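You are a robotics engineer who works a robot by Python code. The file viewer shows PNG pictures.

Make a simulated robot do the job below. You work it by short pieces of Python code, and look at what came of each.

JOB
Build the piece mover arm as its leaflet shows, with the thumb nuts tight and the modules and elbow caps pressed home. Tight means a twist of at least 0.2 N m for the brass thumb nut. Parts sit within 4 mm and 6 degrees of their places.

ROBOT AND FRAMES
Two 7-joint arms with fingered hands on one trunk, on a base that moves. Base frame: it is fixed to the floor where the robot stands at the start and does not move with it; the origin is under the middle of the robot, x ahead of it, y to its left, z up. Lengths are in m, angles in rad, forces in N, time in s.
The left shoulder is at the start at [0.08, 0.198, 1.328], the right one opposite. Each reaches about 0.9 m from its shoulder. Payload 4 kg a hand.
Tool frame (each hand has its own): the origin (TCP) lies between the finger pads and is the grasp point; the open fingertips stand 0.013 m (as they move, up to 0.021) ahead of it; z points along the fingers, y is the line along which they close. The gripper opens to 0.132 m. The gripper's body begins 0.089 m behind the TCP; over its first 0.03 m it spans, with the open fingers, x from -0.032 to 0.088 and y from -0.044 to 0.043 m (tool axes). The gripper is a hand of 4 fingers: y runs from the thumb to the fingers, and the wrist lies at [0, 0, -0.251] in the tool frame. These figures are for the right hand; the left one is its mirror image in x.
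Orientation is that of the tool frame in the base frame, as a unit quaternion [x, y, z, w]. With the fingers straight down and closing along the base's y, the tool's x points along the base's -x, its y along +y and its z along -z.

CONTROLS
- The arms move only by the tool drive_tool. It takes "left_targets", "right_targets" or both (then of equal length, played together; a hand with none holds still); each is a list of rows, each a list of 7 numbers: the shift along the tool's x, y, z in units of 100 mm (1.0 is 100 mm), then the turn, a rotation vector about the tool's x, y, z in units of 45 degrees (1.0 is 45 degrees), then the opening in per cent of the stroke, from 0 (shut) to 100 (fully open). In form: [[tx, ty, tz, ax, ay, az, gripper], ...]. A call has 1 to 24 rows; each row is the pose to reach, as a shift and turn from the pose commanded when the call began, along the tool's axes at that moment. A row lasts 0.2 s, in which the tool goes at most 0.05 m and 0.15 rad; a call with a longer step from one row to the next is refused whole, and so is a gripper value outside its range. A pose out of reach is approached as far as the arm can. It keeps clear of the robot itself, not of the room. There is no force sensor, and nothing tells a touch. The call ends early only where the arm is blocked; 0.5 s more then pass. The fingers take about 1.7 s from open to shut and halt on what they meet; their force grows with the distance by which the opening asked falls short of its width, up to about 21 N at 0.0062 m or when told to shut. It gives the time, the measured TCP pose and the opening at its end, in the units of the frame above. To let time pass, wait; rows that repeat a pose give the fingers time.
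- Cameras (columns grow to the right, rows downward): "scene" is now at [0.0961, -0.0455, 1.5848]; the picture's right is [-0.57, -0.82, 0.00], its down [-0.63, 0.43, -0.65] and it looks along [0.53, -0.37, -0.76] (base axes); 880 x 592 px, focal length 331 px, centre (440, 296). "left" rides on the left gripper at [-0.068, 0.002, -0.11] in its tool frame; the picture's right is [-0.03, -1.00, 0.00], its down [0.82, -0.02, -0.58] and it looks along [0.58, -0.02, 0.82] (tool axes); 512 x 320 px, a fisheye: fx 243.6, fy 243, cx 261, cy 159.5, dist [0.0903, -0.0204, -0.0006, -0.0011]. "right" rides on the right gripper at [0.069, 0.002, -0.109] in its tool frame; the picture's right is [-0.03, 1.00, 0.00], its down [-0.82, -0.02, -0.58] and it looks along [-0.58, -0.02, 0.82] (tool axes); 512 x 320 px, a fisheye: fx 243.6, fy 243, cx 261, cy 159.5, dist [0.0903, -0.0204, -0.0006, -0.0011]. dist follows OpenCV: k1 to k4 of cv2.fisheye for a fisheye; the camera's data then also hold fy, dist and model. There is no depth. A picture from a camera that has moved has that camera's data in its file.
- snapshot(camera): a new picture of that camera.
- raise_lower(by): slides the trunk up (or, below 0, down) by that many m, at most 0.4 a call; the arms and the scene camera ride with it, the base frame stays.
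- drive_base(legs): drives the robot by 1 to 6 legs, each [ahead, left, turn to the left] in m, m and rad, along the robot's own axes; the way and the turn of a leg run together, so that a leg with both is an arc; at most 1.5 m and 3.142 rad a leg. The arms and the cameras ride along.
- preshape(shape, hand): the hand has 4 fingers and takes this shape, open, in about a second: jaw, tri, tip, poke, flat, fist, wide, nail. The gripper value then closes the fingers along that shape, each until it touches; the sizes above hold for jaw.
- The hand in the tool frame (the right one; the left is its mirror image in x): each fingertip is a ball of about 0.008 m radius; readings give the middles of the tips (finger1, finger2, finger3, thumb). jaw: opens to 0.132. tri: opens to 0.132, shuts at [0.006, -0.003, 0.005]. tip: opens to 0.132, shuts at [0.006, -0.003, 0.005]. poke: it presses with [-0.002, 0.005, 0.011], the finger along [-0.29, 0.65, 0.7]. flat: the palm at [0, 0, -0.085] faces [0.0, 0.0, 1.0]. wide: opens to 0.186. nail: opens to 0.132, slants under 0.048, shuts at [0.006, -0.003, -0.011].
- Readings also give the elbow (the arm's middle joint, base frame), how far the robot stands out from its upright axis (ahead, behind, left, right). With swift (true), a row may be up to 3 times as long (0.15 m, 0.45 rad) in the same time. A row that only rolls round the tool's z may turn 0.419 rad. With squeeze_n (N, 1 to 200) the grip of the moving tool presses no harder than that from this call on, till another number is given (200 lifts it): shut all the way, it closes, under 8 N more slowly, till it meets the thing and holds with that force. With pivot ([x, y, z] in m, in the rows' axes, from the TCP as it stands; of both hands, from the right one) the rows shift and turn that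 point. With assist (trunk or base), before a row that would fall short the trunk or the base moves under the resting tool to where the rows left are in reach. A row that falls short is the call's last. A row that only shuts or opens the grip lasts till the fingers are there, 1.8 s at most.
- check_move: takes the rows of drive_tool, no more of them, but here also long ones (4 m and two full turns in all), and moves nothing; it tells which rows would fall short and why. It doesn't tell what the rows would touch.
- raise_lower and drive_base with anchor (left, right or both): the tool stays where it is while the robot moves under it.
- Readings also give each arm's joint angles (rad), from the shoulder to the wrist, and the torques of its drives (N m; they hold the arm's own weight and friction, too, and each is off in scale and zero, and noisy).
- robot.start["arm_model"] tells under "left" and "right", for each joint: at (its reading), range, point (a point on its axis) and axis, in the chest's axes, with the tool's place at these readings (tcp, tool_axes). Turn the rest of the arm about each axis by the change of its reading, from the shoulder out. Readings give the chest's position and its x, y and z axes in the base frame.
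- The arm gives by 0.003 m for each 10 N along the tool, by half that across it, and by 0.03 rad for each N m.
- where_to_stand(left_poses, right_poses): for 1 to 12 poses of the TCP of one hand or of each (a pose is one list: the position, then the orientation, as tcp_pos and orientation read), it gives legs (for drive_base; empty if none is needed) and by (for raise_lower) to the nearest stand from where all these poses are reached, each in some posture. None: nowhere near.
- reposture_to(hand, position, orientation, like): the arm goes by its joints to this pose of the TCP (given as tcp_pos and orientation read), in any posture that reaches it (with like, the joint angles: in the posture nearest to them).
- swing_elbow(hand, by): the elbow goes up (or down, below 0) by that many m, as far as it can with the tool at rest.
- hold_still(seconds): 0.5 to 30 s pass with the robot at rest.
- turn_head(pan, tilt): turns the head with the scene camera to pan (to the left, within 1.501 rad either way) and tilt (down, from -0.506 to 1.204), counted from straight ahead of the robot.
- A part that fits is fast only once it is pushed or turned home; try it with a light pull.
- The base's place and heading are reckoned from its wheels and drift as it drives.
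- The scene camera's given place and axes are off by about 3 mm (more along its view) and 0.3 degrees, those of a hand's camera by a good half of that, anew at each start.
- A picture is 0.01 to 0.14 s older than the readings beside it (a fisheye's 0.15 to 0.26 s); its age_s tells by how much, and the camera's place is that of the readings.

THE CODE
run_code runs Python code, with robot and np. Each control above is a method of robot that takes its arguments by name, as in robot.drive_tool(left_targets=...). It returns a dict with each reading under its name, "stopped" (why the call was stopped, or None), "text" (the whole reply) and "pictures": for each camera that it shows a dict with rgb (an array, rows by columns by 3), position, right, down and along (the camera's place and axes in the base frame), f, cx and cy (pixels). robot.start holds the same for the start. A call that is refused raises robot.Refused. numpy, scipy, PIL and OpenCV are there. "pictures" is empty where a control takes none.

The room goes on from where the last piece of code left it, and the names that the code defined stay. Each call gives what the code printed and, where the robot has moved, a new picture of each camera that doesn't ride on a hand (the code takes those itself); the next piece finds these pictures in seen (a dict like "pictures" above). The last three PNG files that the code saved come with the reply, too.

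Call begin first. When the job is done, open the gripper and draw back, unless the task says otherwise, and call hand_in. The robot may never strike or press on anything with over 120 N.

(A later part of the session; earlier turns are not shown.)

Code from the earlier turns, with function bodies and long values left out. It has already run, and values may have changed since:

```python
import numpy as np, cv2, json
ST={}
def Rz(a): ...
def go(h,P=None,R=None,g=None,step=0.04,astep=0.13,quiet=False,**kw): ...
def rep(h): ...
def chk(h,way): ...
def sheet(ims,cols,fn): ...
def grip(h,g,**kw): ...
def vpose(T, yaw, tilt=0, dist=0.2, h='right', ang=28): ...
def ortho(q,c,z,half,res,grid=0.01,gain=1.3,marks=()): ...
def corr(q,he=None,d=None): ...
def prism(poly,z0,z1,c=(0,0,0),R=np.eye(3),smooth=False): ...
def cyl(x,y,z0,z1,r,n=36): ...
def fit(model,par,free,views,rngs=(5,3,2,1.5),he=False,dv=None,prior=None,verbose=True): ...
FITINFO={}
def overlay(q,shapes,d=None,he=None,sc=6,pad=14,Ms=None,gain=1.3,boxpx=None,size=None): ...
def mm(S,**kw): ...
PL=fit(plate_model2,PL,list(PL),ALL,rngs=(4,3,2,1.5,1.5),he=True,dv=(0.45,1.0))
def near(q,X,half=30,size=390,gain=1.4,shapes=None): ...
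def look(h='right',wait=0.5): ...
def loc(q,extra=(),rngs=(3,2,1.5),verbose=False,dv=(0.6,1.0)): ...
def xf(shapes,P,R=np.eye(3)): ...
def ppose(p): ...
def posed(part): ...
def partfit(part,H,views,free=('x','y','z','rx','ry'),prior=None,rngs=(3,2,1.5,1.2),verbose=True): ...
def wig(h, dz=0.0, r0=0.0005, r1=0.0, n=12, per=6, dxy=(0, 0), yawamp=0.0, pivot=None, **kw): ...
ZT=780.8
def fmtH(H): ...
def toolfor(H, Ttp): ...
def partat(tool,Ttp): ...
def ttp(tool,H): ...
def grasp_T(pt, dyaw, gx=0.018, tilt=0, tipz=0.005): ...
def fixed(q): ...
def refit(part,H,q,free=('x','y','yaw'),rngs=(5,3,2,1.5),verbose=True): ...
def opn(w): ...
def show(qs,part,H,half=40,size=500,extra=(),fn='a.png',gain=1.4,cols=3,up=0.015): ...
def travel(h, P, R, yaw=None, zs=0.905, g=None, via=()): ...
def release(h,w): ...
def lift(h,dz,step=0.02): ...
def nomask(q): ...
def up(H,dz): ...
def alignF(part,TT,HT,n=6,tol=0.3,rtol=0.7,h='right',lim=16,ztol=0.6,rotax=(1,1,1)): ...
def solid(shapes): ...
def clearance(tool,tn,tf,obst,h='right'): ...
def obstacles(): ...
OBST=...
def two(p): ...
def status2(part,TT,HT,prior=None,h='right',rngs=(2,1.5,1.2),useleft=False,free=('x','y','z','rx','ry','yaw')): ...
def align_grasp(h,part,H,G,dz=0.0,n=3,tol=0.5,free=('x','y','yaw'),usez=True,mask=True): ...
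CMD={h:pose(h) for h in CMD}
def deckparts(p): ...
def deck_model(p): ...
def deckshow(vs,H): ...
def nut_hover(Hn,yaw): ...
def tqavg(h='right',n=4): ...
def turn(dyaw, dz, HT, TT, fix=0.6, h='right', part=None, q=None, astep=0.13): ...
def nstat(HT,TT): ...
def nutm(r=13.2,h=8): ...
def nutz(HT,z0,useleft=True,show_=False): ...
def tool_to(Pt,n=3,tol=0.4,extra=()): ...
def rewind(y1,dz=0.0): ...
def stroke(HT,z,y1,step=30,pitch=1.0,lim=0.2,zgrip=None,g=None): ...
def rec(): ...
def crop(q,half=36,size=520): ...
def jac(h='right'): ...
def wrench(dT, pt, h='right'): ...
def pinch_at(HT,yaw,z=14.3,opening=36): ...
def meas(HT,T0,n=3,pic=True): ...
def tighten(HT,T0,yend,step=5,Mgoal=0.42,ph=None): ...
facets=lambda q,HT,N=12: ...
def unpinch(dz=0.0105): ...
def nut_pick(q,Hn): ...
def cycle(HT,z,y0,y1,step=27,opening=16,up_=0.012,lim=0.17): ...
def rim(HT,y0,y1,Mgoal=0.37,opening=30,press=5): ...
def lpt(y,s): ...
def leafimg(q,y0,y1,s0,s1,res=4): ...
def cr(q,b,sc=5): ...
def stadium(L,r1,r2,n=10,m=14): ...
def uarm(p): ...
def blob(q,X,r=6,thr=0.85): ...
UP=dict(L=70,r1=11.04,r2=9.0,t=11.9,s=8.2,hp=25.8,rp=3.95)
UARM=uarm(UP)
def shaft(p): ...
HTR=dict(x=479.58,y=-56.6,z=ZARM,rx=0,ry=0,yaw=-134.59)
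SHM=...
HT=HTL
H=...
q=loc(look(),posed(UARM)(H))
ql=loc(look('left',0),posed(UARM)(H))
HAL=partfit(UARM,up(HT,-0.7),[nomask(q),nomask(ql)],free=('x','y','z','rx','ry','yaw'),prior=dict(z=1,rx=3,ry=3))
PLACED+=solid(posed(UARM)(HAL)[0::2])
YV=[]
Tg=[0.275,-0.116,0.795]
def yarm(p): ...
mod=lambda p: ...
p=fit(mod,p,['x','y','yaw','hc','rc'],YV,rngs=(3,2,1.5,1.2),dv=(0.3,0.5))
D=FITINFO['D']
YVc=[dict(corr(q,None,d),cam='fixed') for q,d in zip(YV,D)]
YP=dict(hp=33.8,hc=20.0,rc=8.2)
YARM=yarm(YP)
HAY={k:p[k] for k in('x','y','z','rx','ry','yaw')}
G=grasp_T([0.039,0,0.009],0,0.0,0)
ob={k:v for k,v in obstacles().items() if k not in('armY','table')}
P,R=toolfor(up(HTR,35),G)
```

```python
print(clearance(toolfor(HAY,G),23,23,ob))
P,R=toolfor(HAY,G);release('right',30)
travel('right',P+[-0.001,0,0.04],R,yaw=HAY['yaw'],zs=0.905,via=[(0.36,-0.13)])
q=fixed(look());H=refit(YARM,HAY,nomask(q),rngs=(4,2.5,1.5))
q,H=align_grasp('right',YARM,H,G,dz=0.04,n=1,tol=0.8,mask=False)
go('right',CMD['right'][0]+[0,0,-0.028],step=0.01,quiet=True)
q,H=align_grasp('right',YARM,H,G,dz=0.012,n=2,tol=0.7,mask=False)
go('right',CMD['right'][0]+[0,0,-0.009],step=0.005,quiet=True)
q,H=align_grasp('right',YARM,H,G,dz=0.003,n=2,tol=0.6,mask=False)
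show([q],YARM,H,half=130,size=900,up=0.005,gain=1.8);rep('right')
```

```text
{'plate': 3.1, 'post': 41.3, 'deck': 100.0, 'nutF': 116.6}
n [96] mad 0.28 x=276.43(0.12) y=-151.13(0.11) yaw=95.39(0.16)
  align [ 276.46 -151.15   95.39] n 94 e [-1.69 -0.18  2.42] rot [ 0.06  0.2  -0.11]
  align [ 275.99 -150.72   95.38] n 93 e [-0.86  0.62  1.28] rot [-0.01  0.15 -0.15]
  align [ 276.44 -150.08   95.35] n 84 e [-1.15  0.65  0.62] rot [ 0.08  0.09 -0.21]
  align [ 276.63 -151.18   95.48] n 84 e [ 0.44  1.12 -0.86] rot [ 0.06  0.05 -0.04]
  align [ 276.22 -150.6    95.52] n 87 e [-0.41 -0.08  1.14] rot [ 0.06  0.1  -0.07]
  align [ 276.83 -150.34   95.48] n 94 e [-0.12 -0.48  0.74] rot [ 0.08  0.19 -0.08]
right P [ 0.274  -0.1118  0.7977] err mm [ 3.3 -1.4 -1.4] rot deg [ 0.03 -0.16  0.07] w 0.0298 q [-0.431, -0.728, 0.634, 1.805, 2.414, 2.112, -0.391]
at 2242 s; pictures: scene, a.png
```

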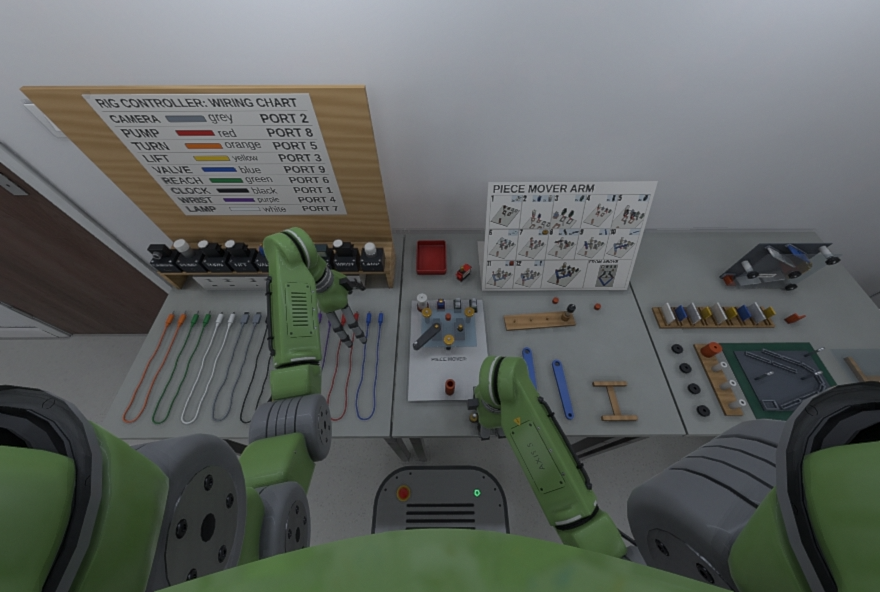

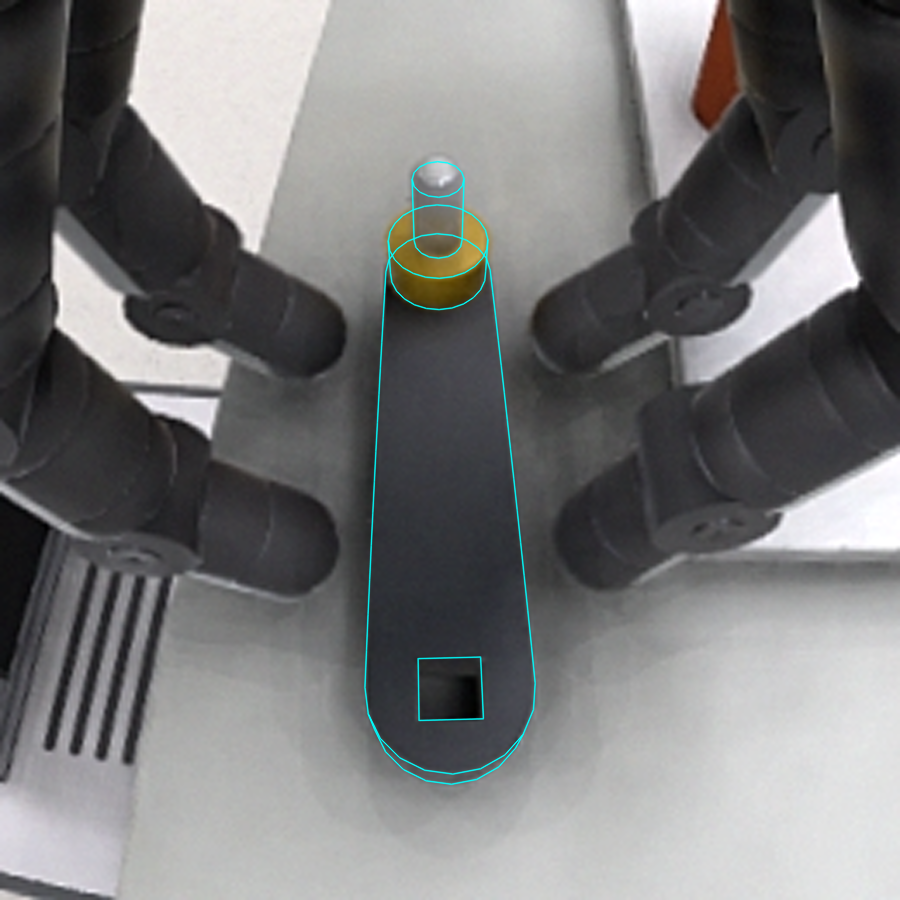

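```python
def flat_pick(part,q,H,G,pre,n1=7,n2=12,size=(520,900)):
    go('right',CMD['right'][0]+[-0.0003,0,toolfor(H,G)[0][2]-q['tool'][0][2]],step=0.002,quiet=True)
    q0=fixed(look());H0=refit(part,H,nomask(q0),rngs=(2,1.5));print(q0['tool'][0],toolfor(H0,G)[0])
    grip('right',opn(pre),squeeze_n=200);grip('right',0,squeeze_n=n1);print(ST['right_grip_width'])
    if n2: grip('right',0,squeeze_n=n2)
    q1=fixed(look());H1=refit(part,H0,nomask(q1),rngs=(4,2.5,1.5));TT=ttp(q1['tool'],H1);print(TT[0],q1['tips'].round(1).tolist())
    lift('right',0.012,step=0.004)
    q2=fixed(look());H2=partfit(part,partat(q2['tool'],TT),[nomask(q2)],free=('x','y','z','rx','ry','yaw'));TT2=ttp(q2['tool'],H2);print(TT2[0],fmtH(H2))
    sheet([overlay(q,posed(part)(H),size=size,gain=1.8,pad=30).rotate(180) for q,H in [(q0,H0),(q1,H1),(q2,H2)]],3,'a.png');return TT
TT=flat_pick(YARM,q,H,G,23)
```

```text
n [97] mad 0.40 x=276.68(0.08) y=-151.02(0.09) yaw=95.49(0.11)
[ 0.273  -0.112   0.7949] [ 0.273  -0.1122  0.7948]
0.0124
n [90] mad 0.54 x=275.75(0.09) y=-151.19(0.10) yaw=95.56(0.13)
[0.0393 0.0011 0.014 ] [[19.2, 15.4, 5.5], [-17.8, 15.0, 5.0], [-18.7, -13.5, 4.0], [18.3, -14.2, 5.0]]
n [95] mad 0.36 x=275.10(0.24) y=-151.50(0.16) z=792.63(0.37) rx=0.63(0.36) ry=-0.14(1.19) yaw=95.59(0.14)
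[0.0392 0.001  0.014 ] x=275.10 y=-151.50 z=792.63 rx=0.63 ry=-0.14 yaw=95.59
at 2248 s; pictures: scene, a.png
```

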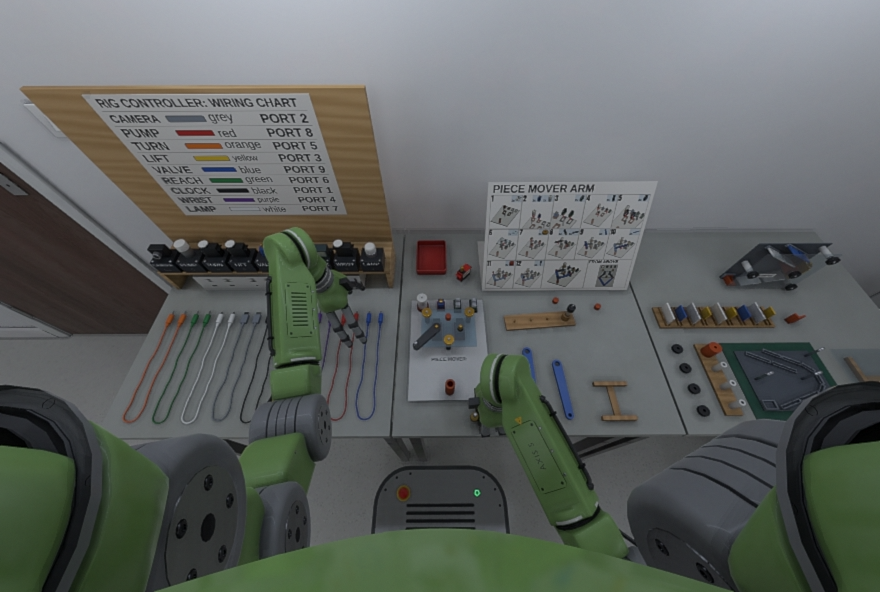

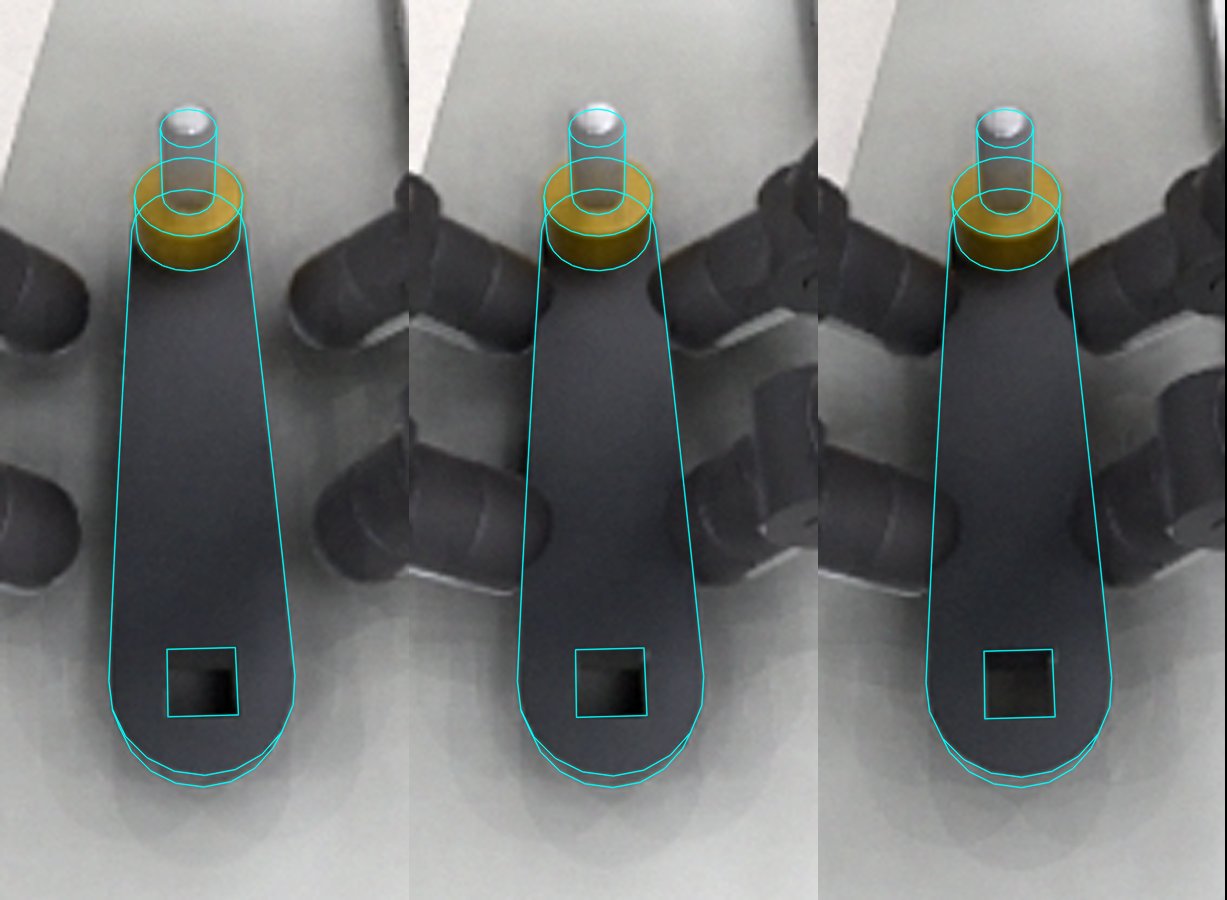

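```python
lift('right',0.095,step=0.02)
HT=HTR;P,R=toolfor(up(HT,32),TT)
travel('right',P+[-0.002,0,0],R,yaw=225.4,zs=0.905,via=[(0.36,-0.13)]);rep('right')
vs,H,TT2=status2(YARM,TT,HT,useleft=True);print(TT[0],TT2[0]);TT=TT2
q,H=alignF(YARM,TT,up(HT,20),n=1,lim=25)
q,H=alignF(YARM,TT,up(HT,15.8),tol=0.25,n=4,ztol=0.8,rtol=0.6)
vs,H,TT2=status2(YARM,TT,HT,useleft=True)
sheet([near(v,ppose(H)[0]+[0,0,0.003],half=h_,size=780,gain=1.7,shapes=posed(YARM)(H)+SHM['R']).rotate(180) for v,h_ in zip(vs,(35,50))],2,'a.png')
```

```text
right P [ 0.4524 -0.084   0.8756] err mm [ 3.1 -0.2 -2. ] rot deg [-0.18 -0.05 -0.31] w 0.0126 q [-0.305, -0.405, 1.29, 0.878, 2.365, 2.194, -2.829]
x=0.77 y=-0.66 z=28.69 rx=-1.36 ry=0.03 yaw=-0.21 inhand [38.96  0.99 14.38] lag [ 2.93 -0.29 -2.85] tq [8.02, 12.15, 6.85] [110, 39]
[0.0393 0.0011 0.014 ] [0.039  0.001  0.0144]
  e [-0.68  0.63 -8.79] rot [ 1.36 -0.03  0.21] n 18 mad 0.48
  e [ 0.99  0.87 -0.85] rot [-0.15 -0.13  0.16] n 19 mad 0.28
  e [ 1.02  0.9  -5.01] rot [-0.15 -0.13  0.16] n 20 mad 0.30
  e [-0.45  0.67  0.05] rot [-0.01  0.19 -0.31] n 28 mad 0.36
  e [-0.06 -0.92 -0.23] rot [-0.01  0.2  -0.3 ] n 25 mad 0.18
  e [-0.11  0.14 -0.35] rot [ 0.01  0.19 -0.31] n 26 mad 0.26
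x=0.22 y=-0.24 z=16.19 rx=-0.50 ry=-0.63 yaw=0.38 inhand [38.96  1.08 14.32] lag [ 2.55 -0.9  -2.34] tq [8.49, 11.73, 6.44] [109, 45]
at 2267 s; pictures: scene, a.png
```

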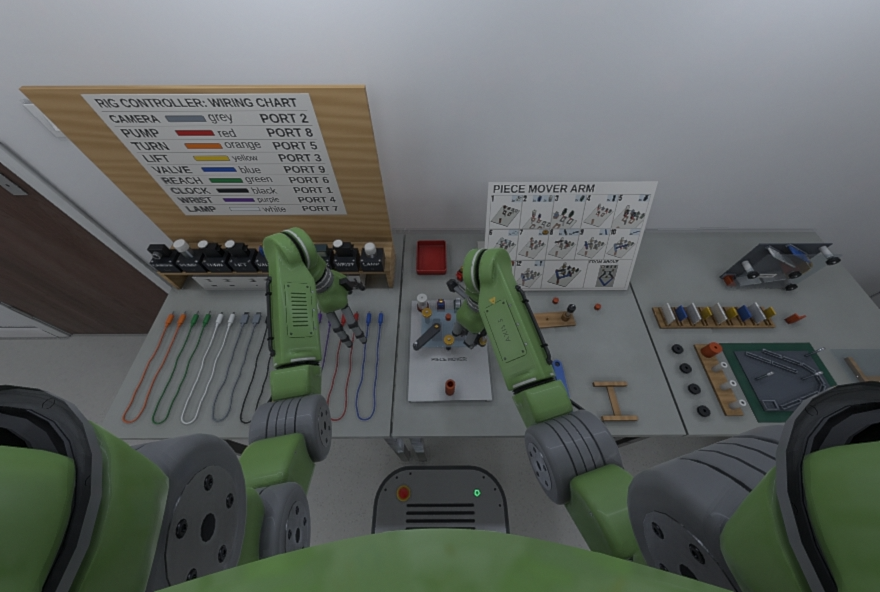

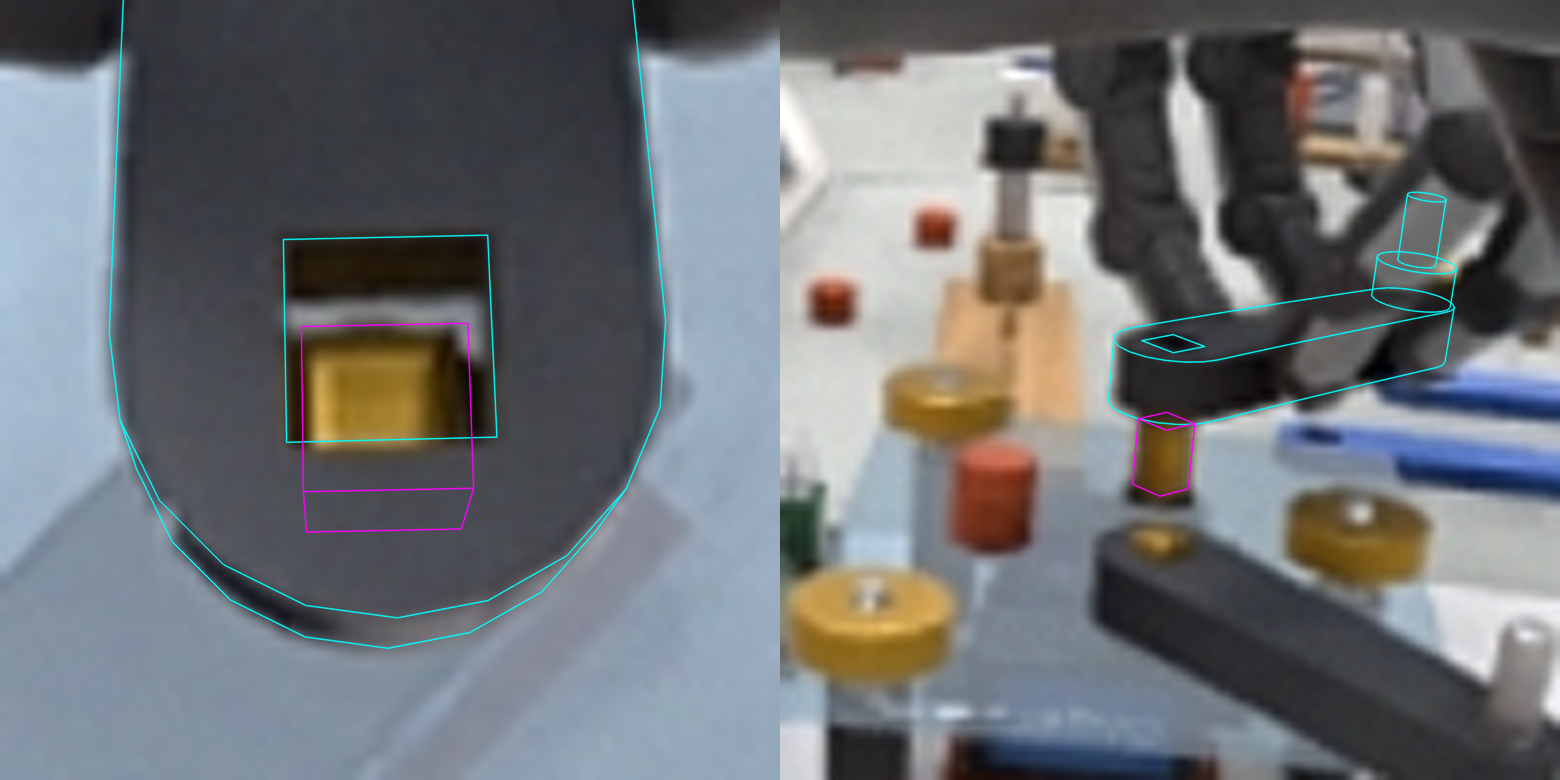

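```python
TT=TT2
lag0=(vs[0]['tool'][0][2]-CMD['right'][0][2])*1000
wig('right',-0.0058,0.0003,0.0003,n=16,dxy=(0.0002,-0.0002));vs,H,TT2=status2(YARM,TT,HT,useleft=True)
if (vs[0]['tool'][0][2]-CMD['right'][0][2])*1000-lag0<1.8:
    wig('right',-0.006,0.0002,0.0002,n=8,per=4,dxy=(0.4e-3*(HT['x']-H['x']),0.4e-3*(HT['y']-H['y'])));vs,H,TT2=status2(YARM,TT,HT,useleft=True)
sheet([near(v,ppose(H)[0]+[0,0,0.003],half=h_,size=780,gain=1.7,shapes=posed(YARM)(H)+SHM['R']).rotate(180) for v,h_ in zip(vs,(35,50))],2,'a.png')
```

```text
x=0.19 y=-0.22 z=10.94 rx=-0.24 ry=-0.69 yaw=0.35 inhand [38.89  1.12 14.37] lag [ 2.37 -0.62 -1.73] tq [8.53, 11.86, 6.49] [110, 41]
x=-0.66 y=-0.20 z=5.64 rx=0.14 ry=-0.36 yaw=0.32 inhand [38.98  1.   14.25] lag [ 1.59 -0.82 -1.16] tq [8.21, 12.09, 6.67] [101, 38]
at 2274 s; pictures: scene, a.png
```

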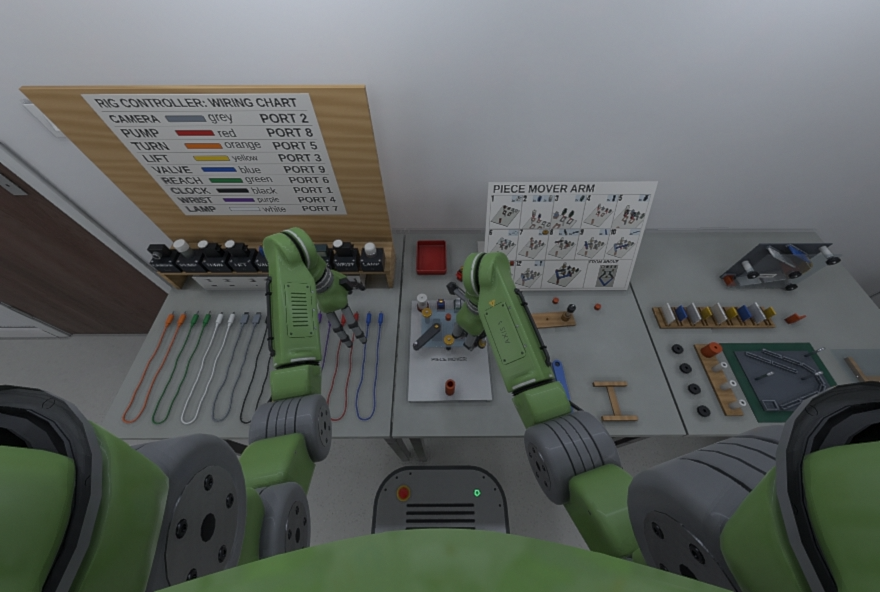

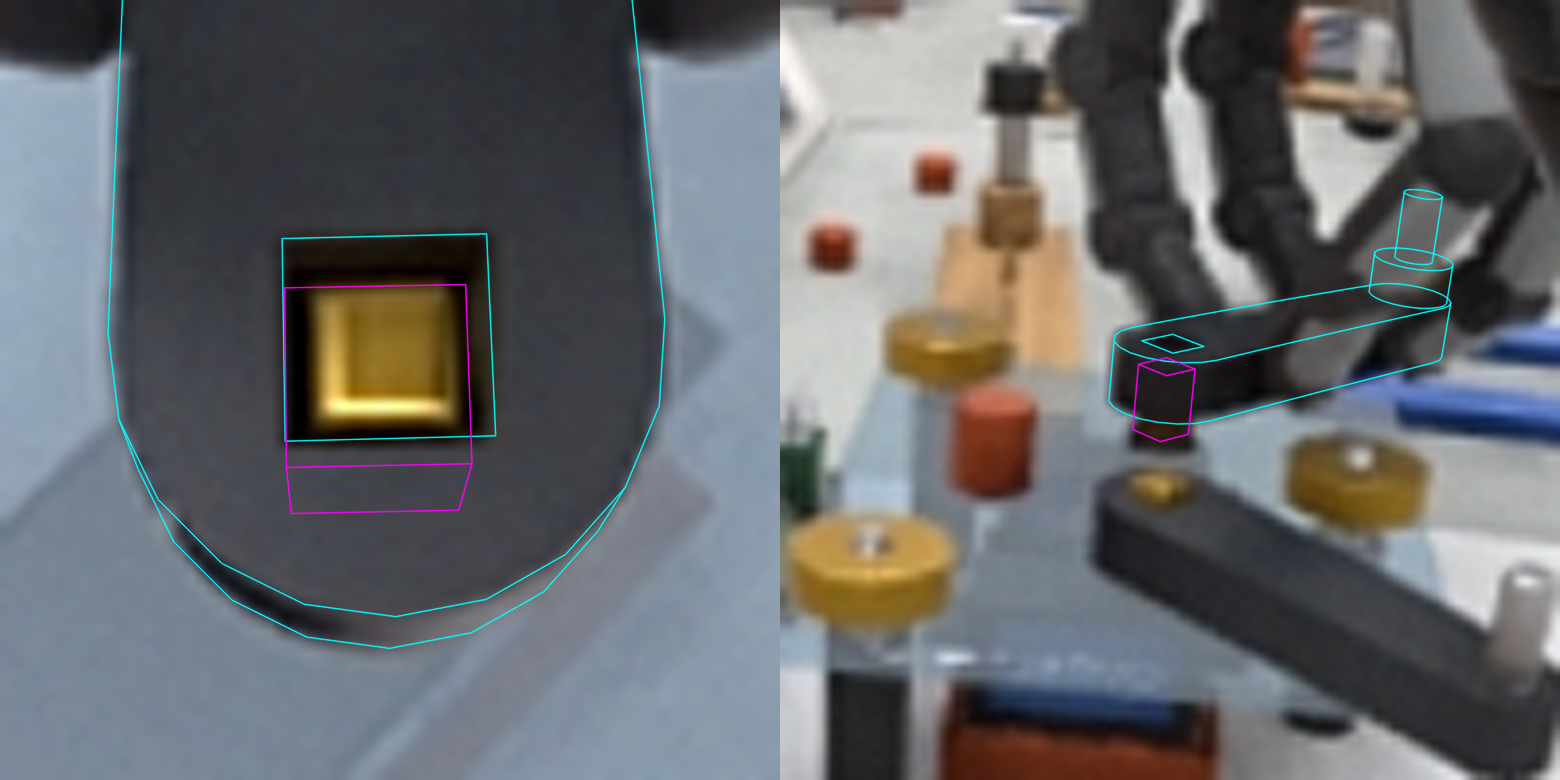

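```python
t2=ST['right_joint torques'][2]
for dz in (0.0035,0.002,0.0015,0.001):
    wig('right',-dz,0.0001,0.0001,n=4,per=4,dxy=(0.0001,0));vs,H,TT2=status2(YARM,TT,HT,useleft=True)
    if H['z']-HT['z']<-0.5 or ST['right_joint torques'][2]<t2-1.2: break
if H['z']-HT['z']<0.6:
    go('right',CMD['right'][0]+[0,0,0.0005],quiet=True)
    grip('right',0,squeeze_n=4);release('right',29)
    go('right',CMD['right'][0]+[0,0,0.04],step=0.006,quiet=True);release('right',60)
    q=loc(look(),posed(YARM)(H));ql=loc(look('left',0),posed(YARM)(H))
    HAR=partfit(YARM,up(HT,-0.6),[nomask(q),nomask(ql)],free=('x','y','z','rx','ry','yaw'),prior=dict(z=1,rx=3,ry=3));print({k:round(HAR[k]-HT[k],2) for k in HT})
    sheet([overlay(v,posed(YARM)(HAR),size=(780,780),gain=1.7,pad=25).rotate(180) for v in (q,ql)],2,'a.png')
```

```text
x=0.26 y=-0.27 z=0.50 rx=-0.16 ry=-0.07 yaw=0.29 inhand [39.   1.  14.6] lag [ 2.38 -0.9  -2.45] tq [8.2, 11.74, 6.68] [101, 40]
x=-0.78 y=-0.39 z=-1.06 rx=-1.38 ry=-1.67 yaw=0.88 inhand [38.91  0.67 14.01] lag [ 1.56 -1.19 -2.59] tq [8.24, 11.41, 6.31] [93, 40]
n [85, 78] mad 0.29 x=479.23(0.18) y=-56.72(0.21) z=831.04(0.32) rx=1.21(0.82) ry=-0.08(0.85) yaw=-133.89(0.19)
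{'x': np.float64(-0.35), 'y': np.float64(-0.12), 'z': np.float64(-0.56), 'rx': np.float64(1.21), 'ry': np.float64(-0.08), 'yaw': np.float64(0.7)}
at 2283 s; pictures: scene, a.png
```

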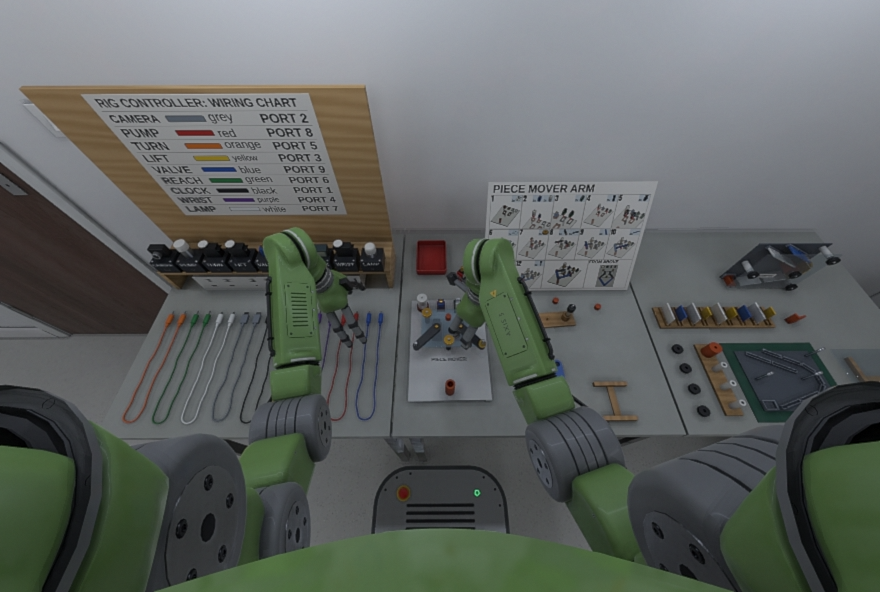

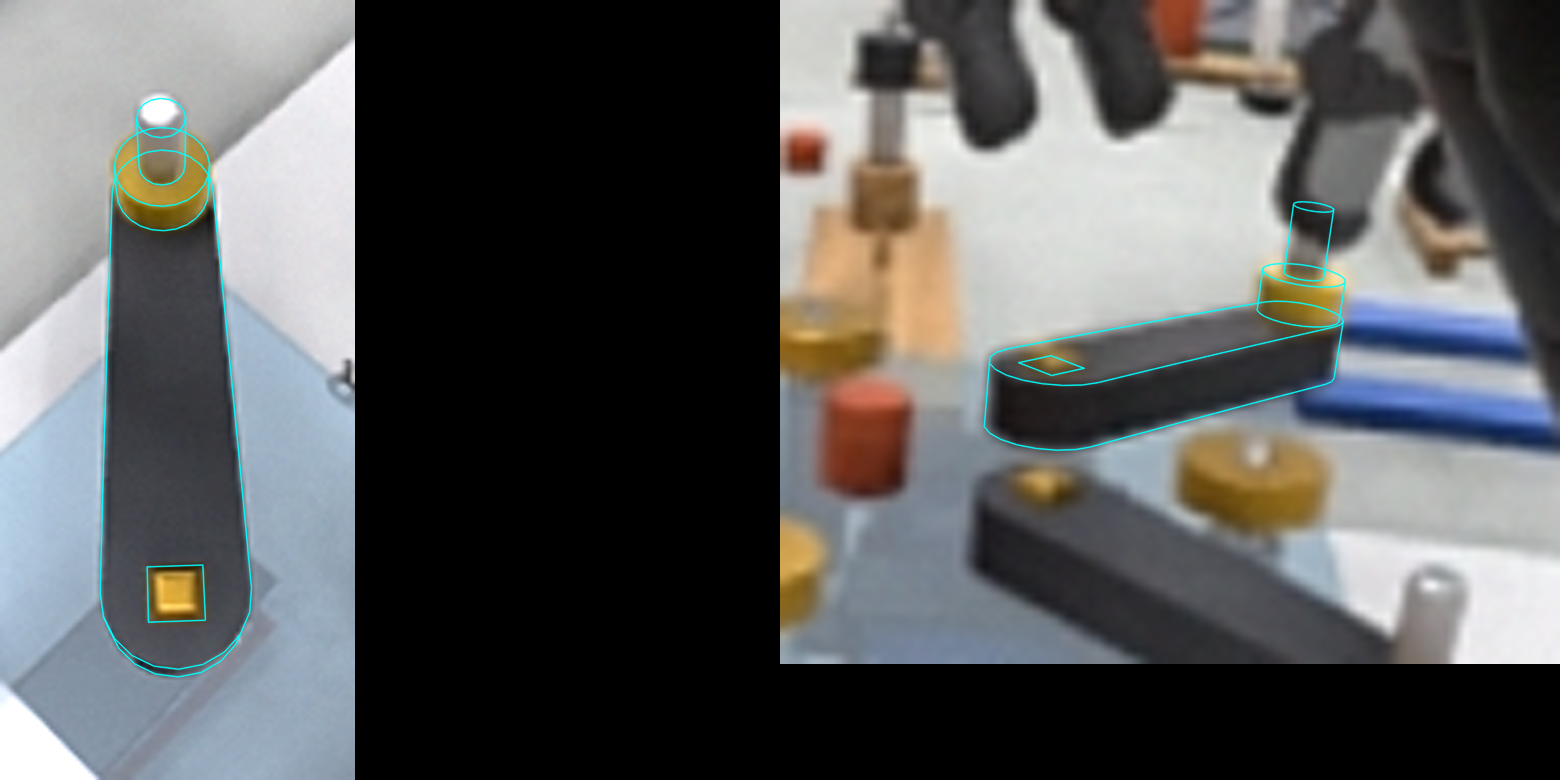

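```python
OBST['armY']=[posed(YARM)(HAR)[i] for i in(0,2,3)];PLACED+=solid(OBST['armY'])
lift('right',0.025);release('right',132)
FV=[];Tg=[0.362,-0.262,0.785]
for yw,tl,d in[(180,5,0.23),(90,0,0.235),(0,5,0.235),(-80,0,0.235)]:
    P,R=vpose(Tg,yw,tl,d,ang=28);c=clearance((P,R),74,74,obstacles());print(yw,P,c)
    if min(c.values())<15: continue
    try: travel('right',P,R,yaw=yw,zs=max(0.905,P[2]))
    except RuntimeError as e: print(e);continue
    FV.append(fixed(look()))
sheet([ortho(q,(0.362,-0.262),0.788,(0.1,0.075),3800,grid=0.02) for q in FV],2,'a.png')
```

```text
180 [ 0.3932 -0.2596  0.8812] {'armY': 69.4, 'table': 85.9, 'plate': 95.6, 'deck': 95.6}
NOTE {'stopped in row 7 (right hand)': "the arm was blocked (arm near the robot's body); the commanded pose is now the measured one"} []
STOPPED/SHORT stopped in row 7 (right hand): the arm was blocked (arm near the robot's body); the commanded pose is now the measured one [ 0.4057 -0.2243  0.9065] [ 0.3932 -0.2596  0.905 ]
short
90 [ 0.3644 -0.3038  0.8826] {'toolpin': 80.4, 'table': 88.8, 'rack': 104.7, 'peg2': 107.1}
0 [ 0.3288 -0.2644  0.8858] {'table': 90.5, 'plate': 102.0, 'armY': 105.9, 'deck': 128.2}
SKIP [array([ 0.329, -0.264,  0.905])] right hand would fall short: row 2 (row 2: the arm would meet the robot's body; short by 0.013 m and 0.401 rad; the last pose is in reach with the trunk moved by 0.05 m; with assist the robot looks for a place from which the rows are in reach)
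unreachable
-80 [ 0.3524 -0.2212  0.8826] {'armY': 72.3, 'table': 88.8, 'deck': 98.5, 'plate': 101.0}
at 2299 s; pictures: scene, a.png
```

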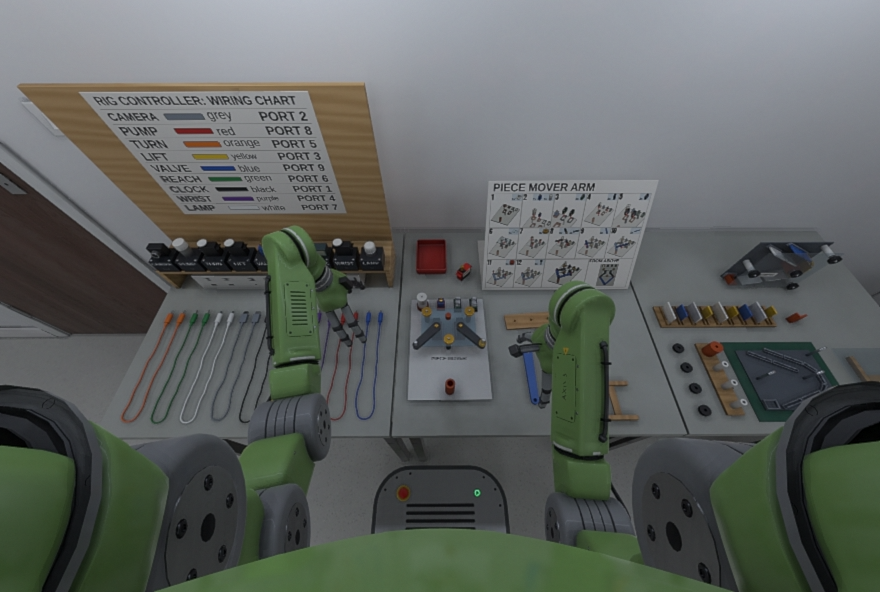

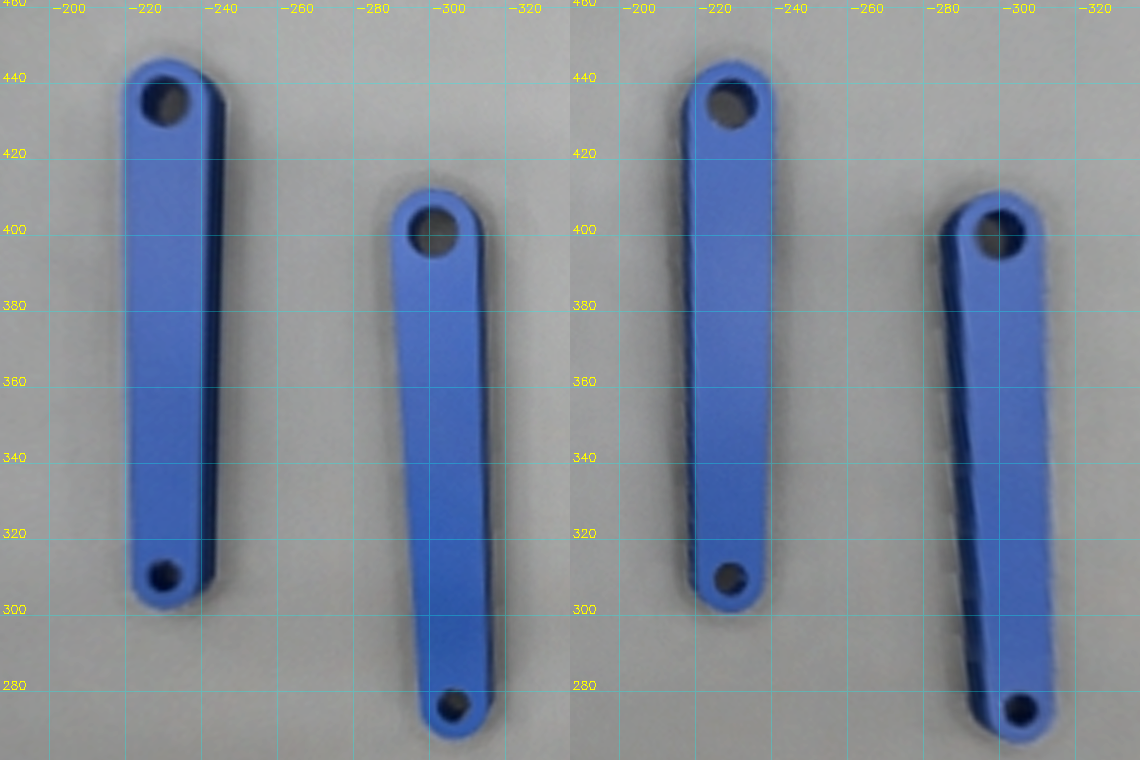

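```python
def farm(p):
    return [mm(prism(stadium(p['L'],p['r1'],p['r2'],m=22),0,p['t'],smooth=True),feat='blue+',thr=6,mode='tbs',draw='tbsf'),
       mm(cyl(0,0,p['t']-0.3,p['t'],p['h1'],20),feat='nb',thr=8,mode='T'),
       mm(cyl(p['L'],0,p['t']-0.3,p['t'],p['h2'],24),feat='nb',thr=8,mode='T')]
FP=dict(L=125,r1=9,r2=11.3,t=8,h1=4.4,h2=6.6);HF=[];ims=[]
mod=lambda p:xf(farm(p),*ppose(p))
for x,y,yw in[(310,-229.7,0),(275.7,-305.8,2.5)]:
    p=dict(FP,x=x,y=y,z=ZT,rx=0,ry=0,yaw=yw)
    p=fit(mod,p,['x','y','yaw'],FV,rngs=(4,2.5,2),dv=(0.3,0.5))
    p=fit(mod,p,['x','y','yaw','L','r1','r2','t','h1','h2'],FV,rngs=(2,1.5,1.2),dv=(0.3,0.5));HF.append(p)
    ims+=[overlay(q,mod(p),d=d,size=(780,500),gain=1.5).rotate(180) for q,d in zip(FV,FITINFO['D'])]
sheet(ims,2,'a.png');print(ST['right_joint angles'],ST['right_elbow'] if 'right_elbow' in ST else [k for k in ST if 'elbow' in k])
```

```text
n [114, 107] mad 0.27 x=309.99(0.26) y=-229.57(0.29) yaw=-0.16(0.10)
n [109, 102] mad 0.13 x=309.90(0.29) y=-229.64(0.29) yaw=-0.12(0.10) L=125.15(0.31) r1=8.77(0.20) r2=11.30(0.19) t=7.26(0.42) h1=4.26(0.15) h2=6.60(0.13)
n [102, 114] mad 0.27 x=275.87(0.26) y=-306.04(0.29) yaw=2.51(0.10)
n [87, 111] mad 0.13 x=275.70(0.32) y=-306.03(0.29) yaw=2.47(0.10) L=125.11(0.31) r1=8.79(0.19) r2=11.40(0.20) t=7.21(0.42) h1=4.28(0.15) h2=6.67(0.13)
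[0.077, -0.539, 0.77, 1.796, 1.963, 2.742, 1.703] [0.2943, -0.3855, 1.0317]
at 2299 s; pictures: a.png
```

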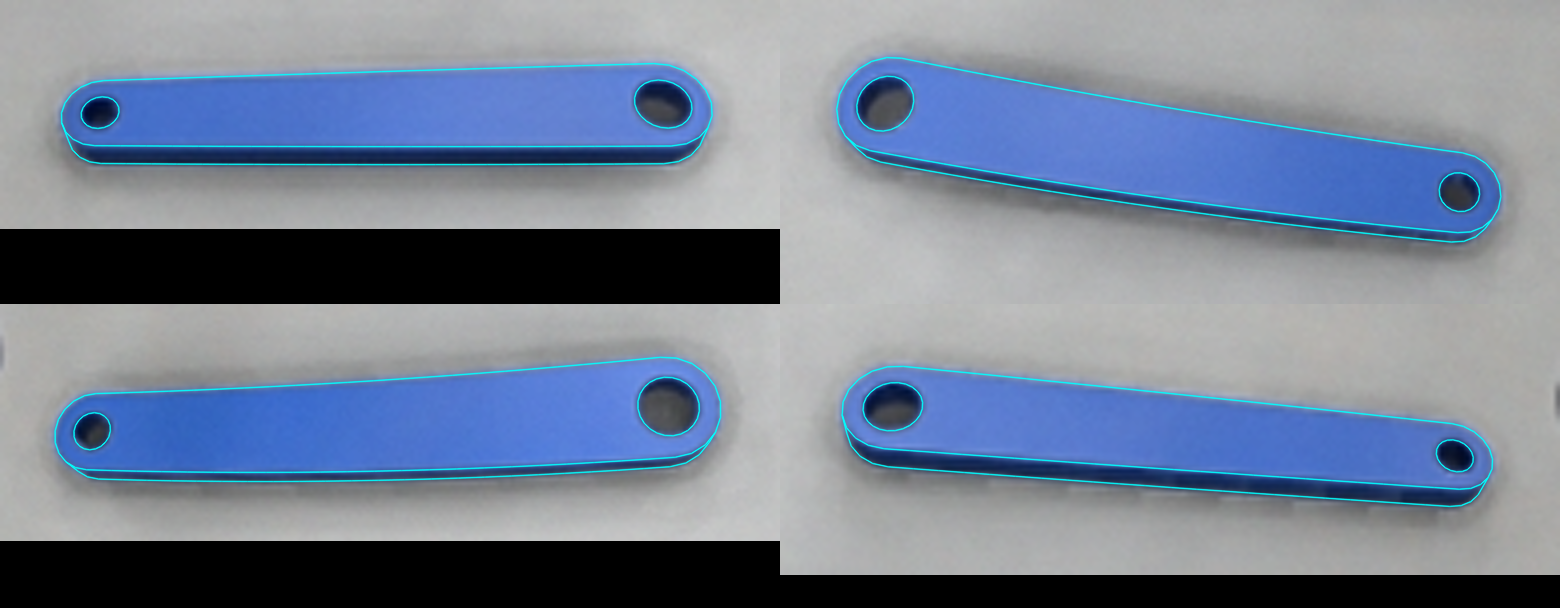

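```python
FP=dict(L=125,r1=8.85,r2=11.35,t=7.8,h1=4.3,h2=6.65);FARM=farm(FP)
HF=[{k:p[k] for k in('x','y','z','rx','ry','yaw')} for p in HF]
PV=[]
for Tg,yw,tl,d in[([0.385,-0.027,0.845],0,5,0.2),([0.385,-0.04,0.845],90,0,0.2),([0.385,-0.07,0.845],140,5,0.19),([0.385,0.01,0.845],215,5,0.19)]:
    P,R=vpose(Tg,yw,tl,d,ang=28);c=clearance((P,R),74,74,obstacles());print(yw,P,c)
    if min(c.values())<15: continue
    try: travel('right',P,R,yaw=yw,zs=max(0.915,P[2]))
    except RuntimeError as e: print(e);continue
    PV.append(loc(look()))
print([(q['n'],round(q['mad'],2)) for q in PV])
HAL=partfit(UARM,HAL,[nomask(q) for q in PV],free=('x','y','z','rx','ry','yaw'),prior=dict(z=1,rx=3,ry=3))
HAR=partfit(YARM,HAR,[nomask(q) for q in PV],free=('x','y','z','rx','ry','yaw'),prior=dict(z=1,rx=3,ry=3))
def post(p): return [mm(cyl(p['x'],p['y'],PL['z'],p['z1'],p['r']),feat='orange',thr=8,mode='ts',draw='tbsf'),mm(cyl(p['x'],p['y'],p['z1']-0.3,p['z1'],p['h'],24),feat='nr',thr=8,mode='T')]
PS=fit(post,dict(x=333,y=-27.5,z1=843.6,r=11.3,h=7.1),['x','y','z1','r','h'],[nomask(q) for q in PV],rngs=(2,1.5,1.2))
pin=lambda H,z:(ppose(H)[0]+ppose(H)[1]@np.array([70,0,z])*1e-3)*1000
print(pin(HAL,12),pin(HAL,26),pin(HAR,20),pin(HAR,34),np.linalg.norm(pin(HAL,12)[:2]-[PS['x'],PS['y']]),np.linalg.norm(pin(HAR,20)[:2]-[PS['x'],PS['y']]))
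sheet([overlay(q,posed(UARM)(HAL)+posed(YARM)(HAR)+post(PS),size=(780,600),gain=1.5).rotate(180) for q in PV],2,'a.png')
```

```text
0 [ 0.3655 -0.0294  0.9136] {'armY': 53.7, 'armP': 59.3, 'deck': 82.5, 'post': 83.1}
90 [ 0.3874 -0.0654  0.9117] {'armY': 47.6, 'servoR': 55.5, 'post': 57.2, 'nutF': 59.0}
140 [ 0.3985 -0.0782  0.9044] {'nutF': 49.4, 'studF': 50.6, 'armY': 53.1, 'servoR': 53.7}
215 [0.3964 0.0209 0.9044] {'studF': 51.4, 'nutF': 51.7, 'armY': 55.7, 'servoR': 57.2}
[(62, np.float64(0.18)), (100, np.float64(0.13)), (87, np.float64(0.12)), (81, np.float64(0.24))]
n [74, 60, 38, 70] mad 0.27 x=479.25(0.24) y=3.70(0.23) z=831.45(0.27) rx=-0.53(1.15) ry=-1.07(1.23) yaw=135.18(0.17)
n [86, 75, 91, 57] mad 0.27 x=479.16(0.13) y=-56.66(0.12) z=831.46(0.20) rx=1.32(0.52) ry=-0.07(0.58) yaw=-133.83(0.15)
n [54, 80, 82, 83] mad 0.12 x=332.97(0.07) y=-27.51(0.07) z1=843.52(0.17) r=11.26(0.06) h=7.13(0.08)
[429.3868  53.146  842.0685] [429.1265  53.2753 856.0655] [ 430.6523 -107.6039  850.2359] [ 430.6364 -107.9275  864.2322] 125.70603956399111 126.32080718559652
at 2316 s; pictures: scene, a.png
```

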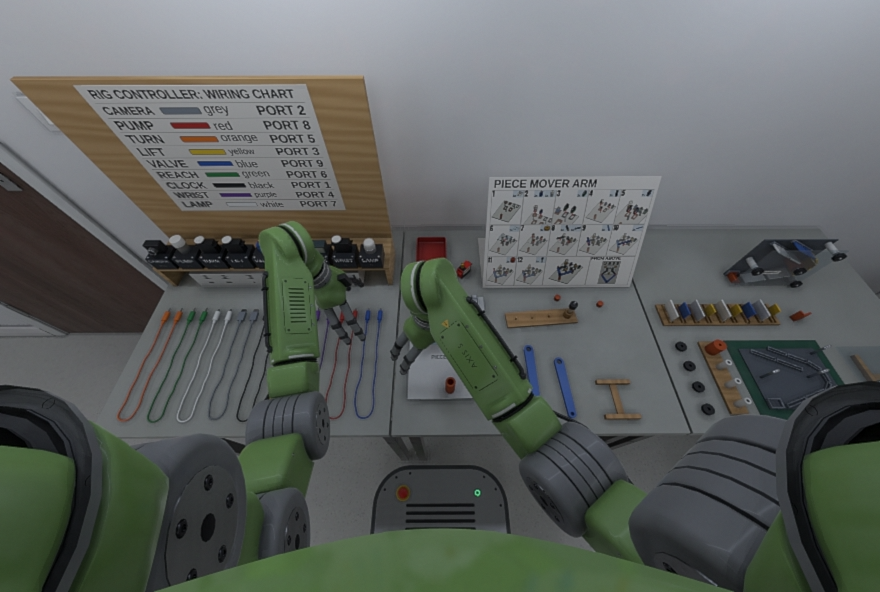

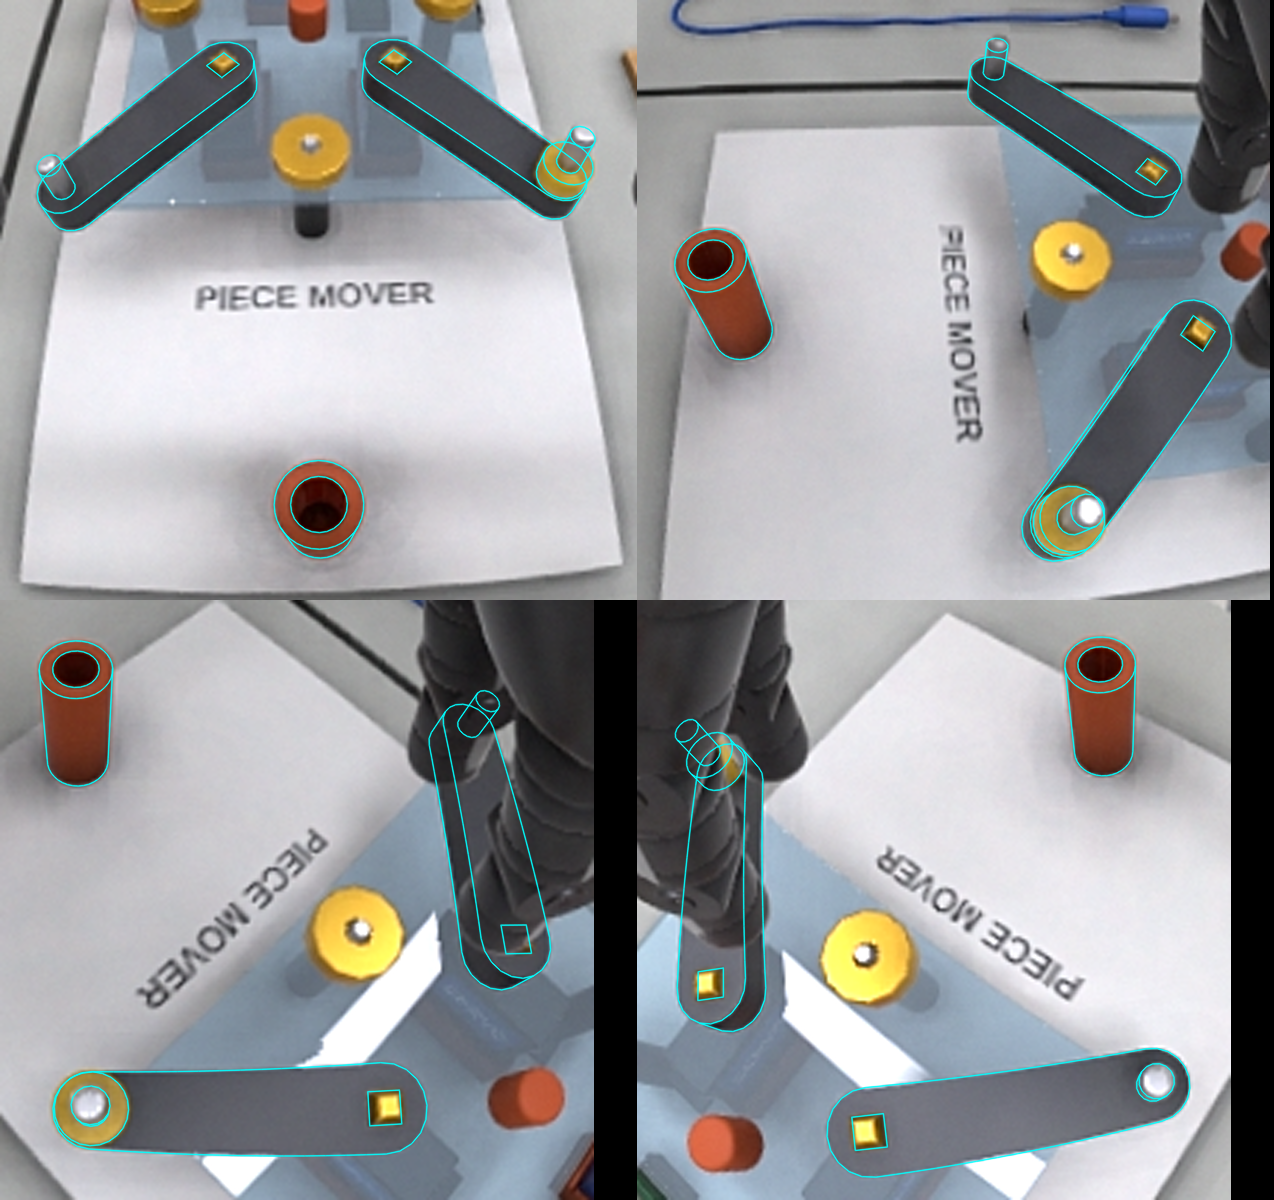

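```python
OBST['armP']=posed(UARM)(HAL)[0::2];OBST['armY']=[posed(YARM)(HAR)[i] for i in(0,2,3)]
print(ST['chest position'])
G=grasp_T([0.052,0,0.0079],0,0.0,0)
def hover_flat(part,H0,G,opening,via=(),yaw=None):
    P,R=toolfor(H0,G);release('right',opening)
    travel('right',P+[-0.0015,0,0.04],R,yaw=H0['yaw'] if yaw is None else yaw,zs=0.905,via=via)
    q=fixed(look());H=refit(part,H0,nomask(q),rngs=(4,2.5,1.5))
    q,H=align_grasp('right',part,H,G,dz=0.04,n=1,tol=1.0,mask=False)
    go('right',CMD['right'][0]+[0,0,-0.034],step=0.01,quiet=True)
    q,H=align_grasp('right',part,H,G,dz=0.004,n=3,tol=0.6,mask=False)
    show([q],part,H,half=150,size=900,up=0.005,gain=1.6);rep('right');return q,H
q,H=hover_flat(FARM,HF[0],G,36,via=[(0.42,-0.12)])
```

```text
[0.2987, -0.1765, 1.3231]
n [108] mad 0.35 x=309.31(0.14) y=-228.35(0.11) yaw=-0.11(0.10)
  align [ 309.27 -228.39   -0.1 ] n 108 e [-0.03  0.11 -1.34] rot [-0.18  0.06 -0.15]
  align [ 309.4  -229.71   -0.08] n 108 e [0.22 0.65 0.4 ] rot [-0.14  0.07 -0.14]
  align [ 308.99 -229.22   -0.1 ] n 105 e [-0.38  1.12 -0.22] rot [-0.14  0.08 -0.17]
  align [ 308.35 -228.49   -0.08] n 97 e [-0.35 -0.07 -0.72] rot [-0.24  0.04 -0.15]
right P [ 0.3609 -0.2287  0.7981] err mm [ 0.8  0.2 -0.7] rot deg [ 0.13 -0.09  0.2 ] w 0.0368 q [0.099, -0.534, 0.709, 1.595, 2.365, 2.208, 0.689]
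at 2336 s; pictures: scene, a.png
```

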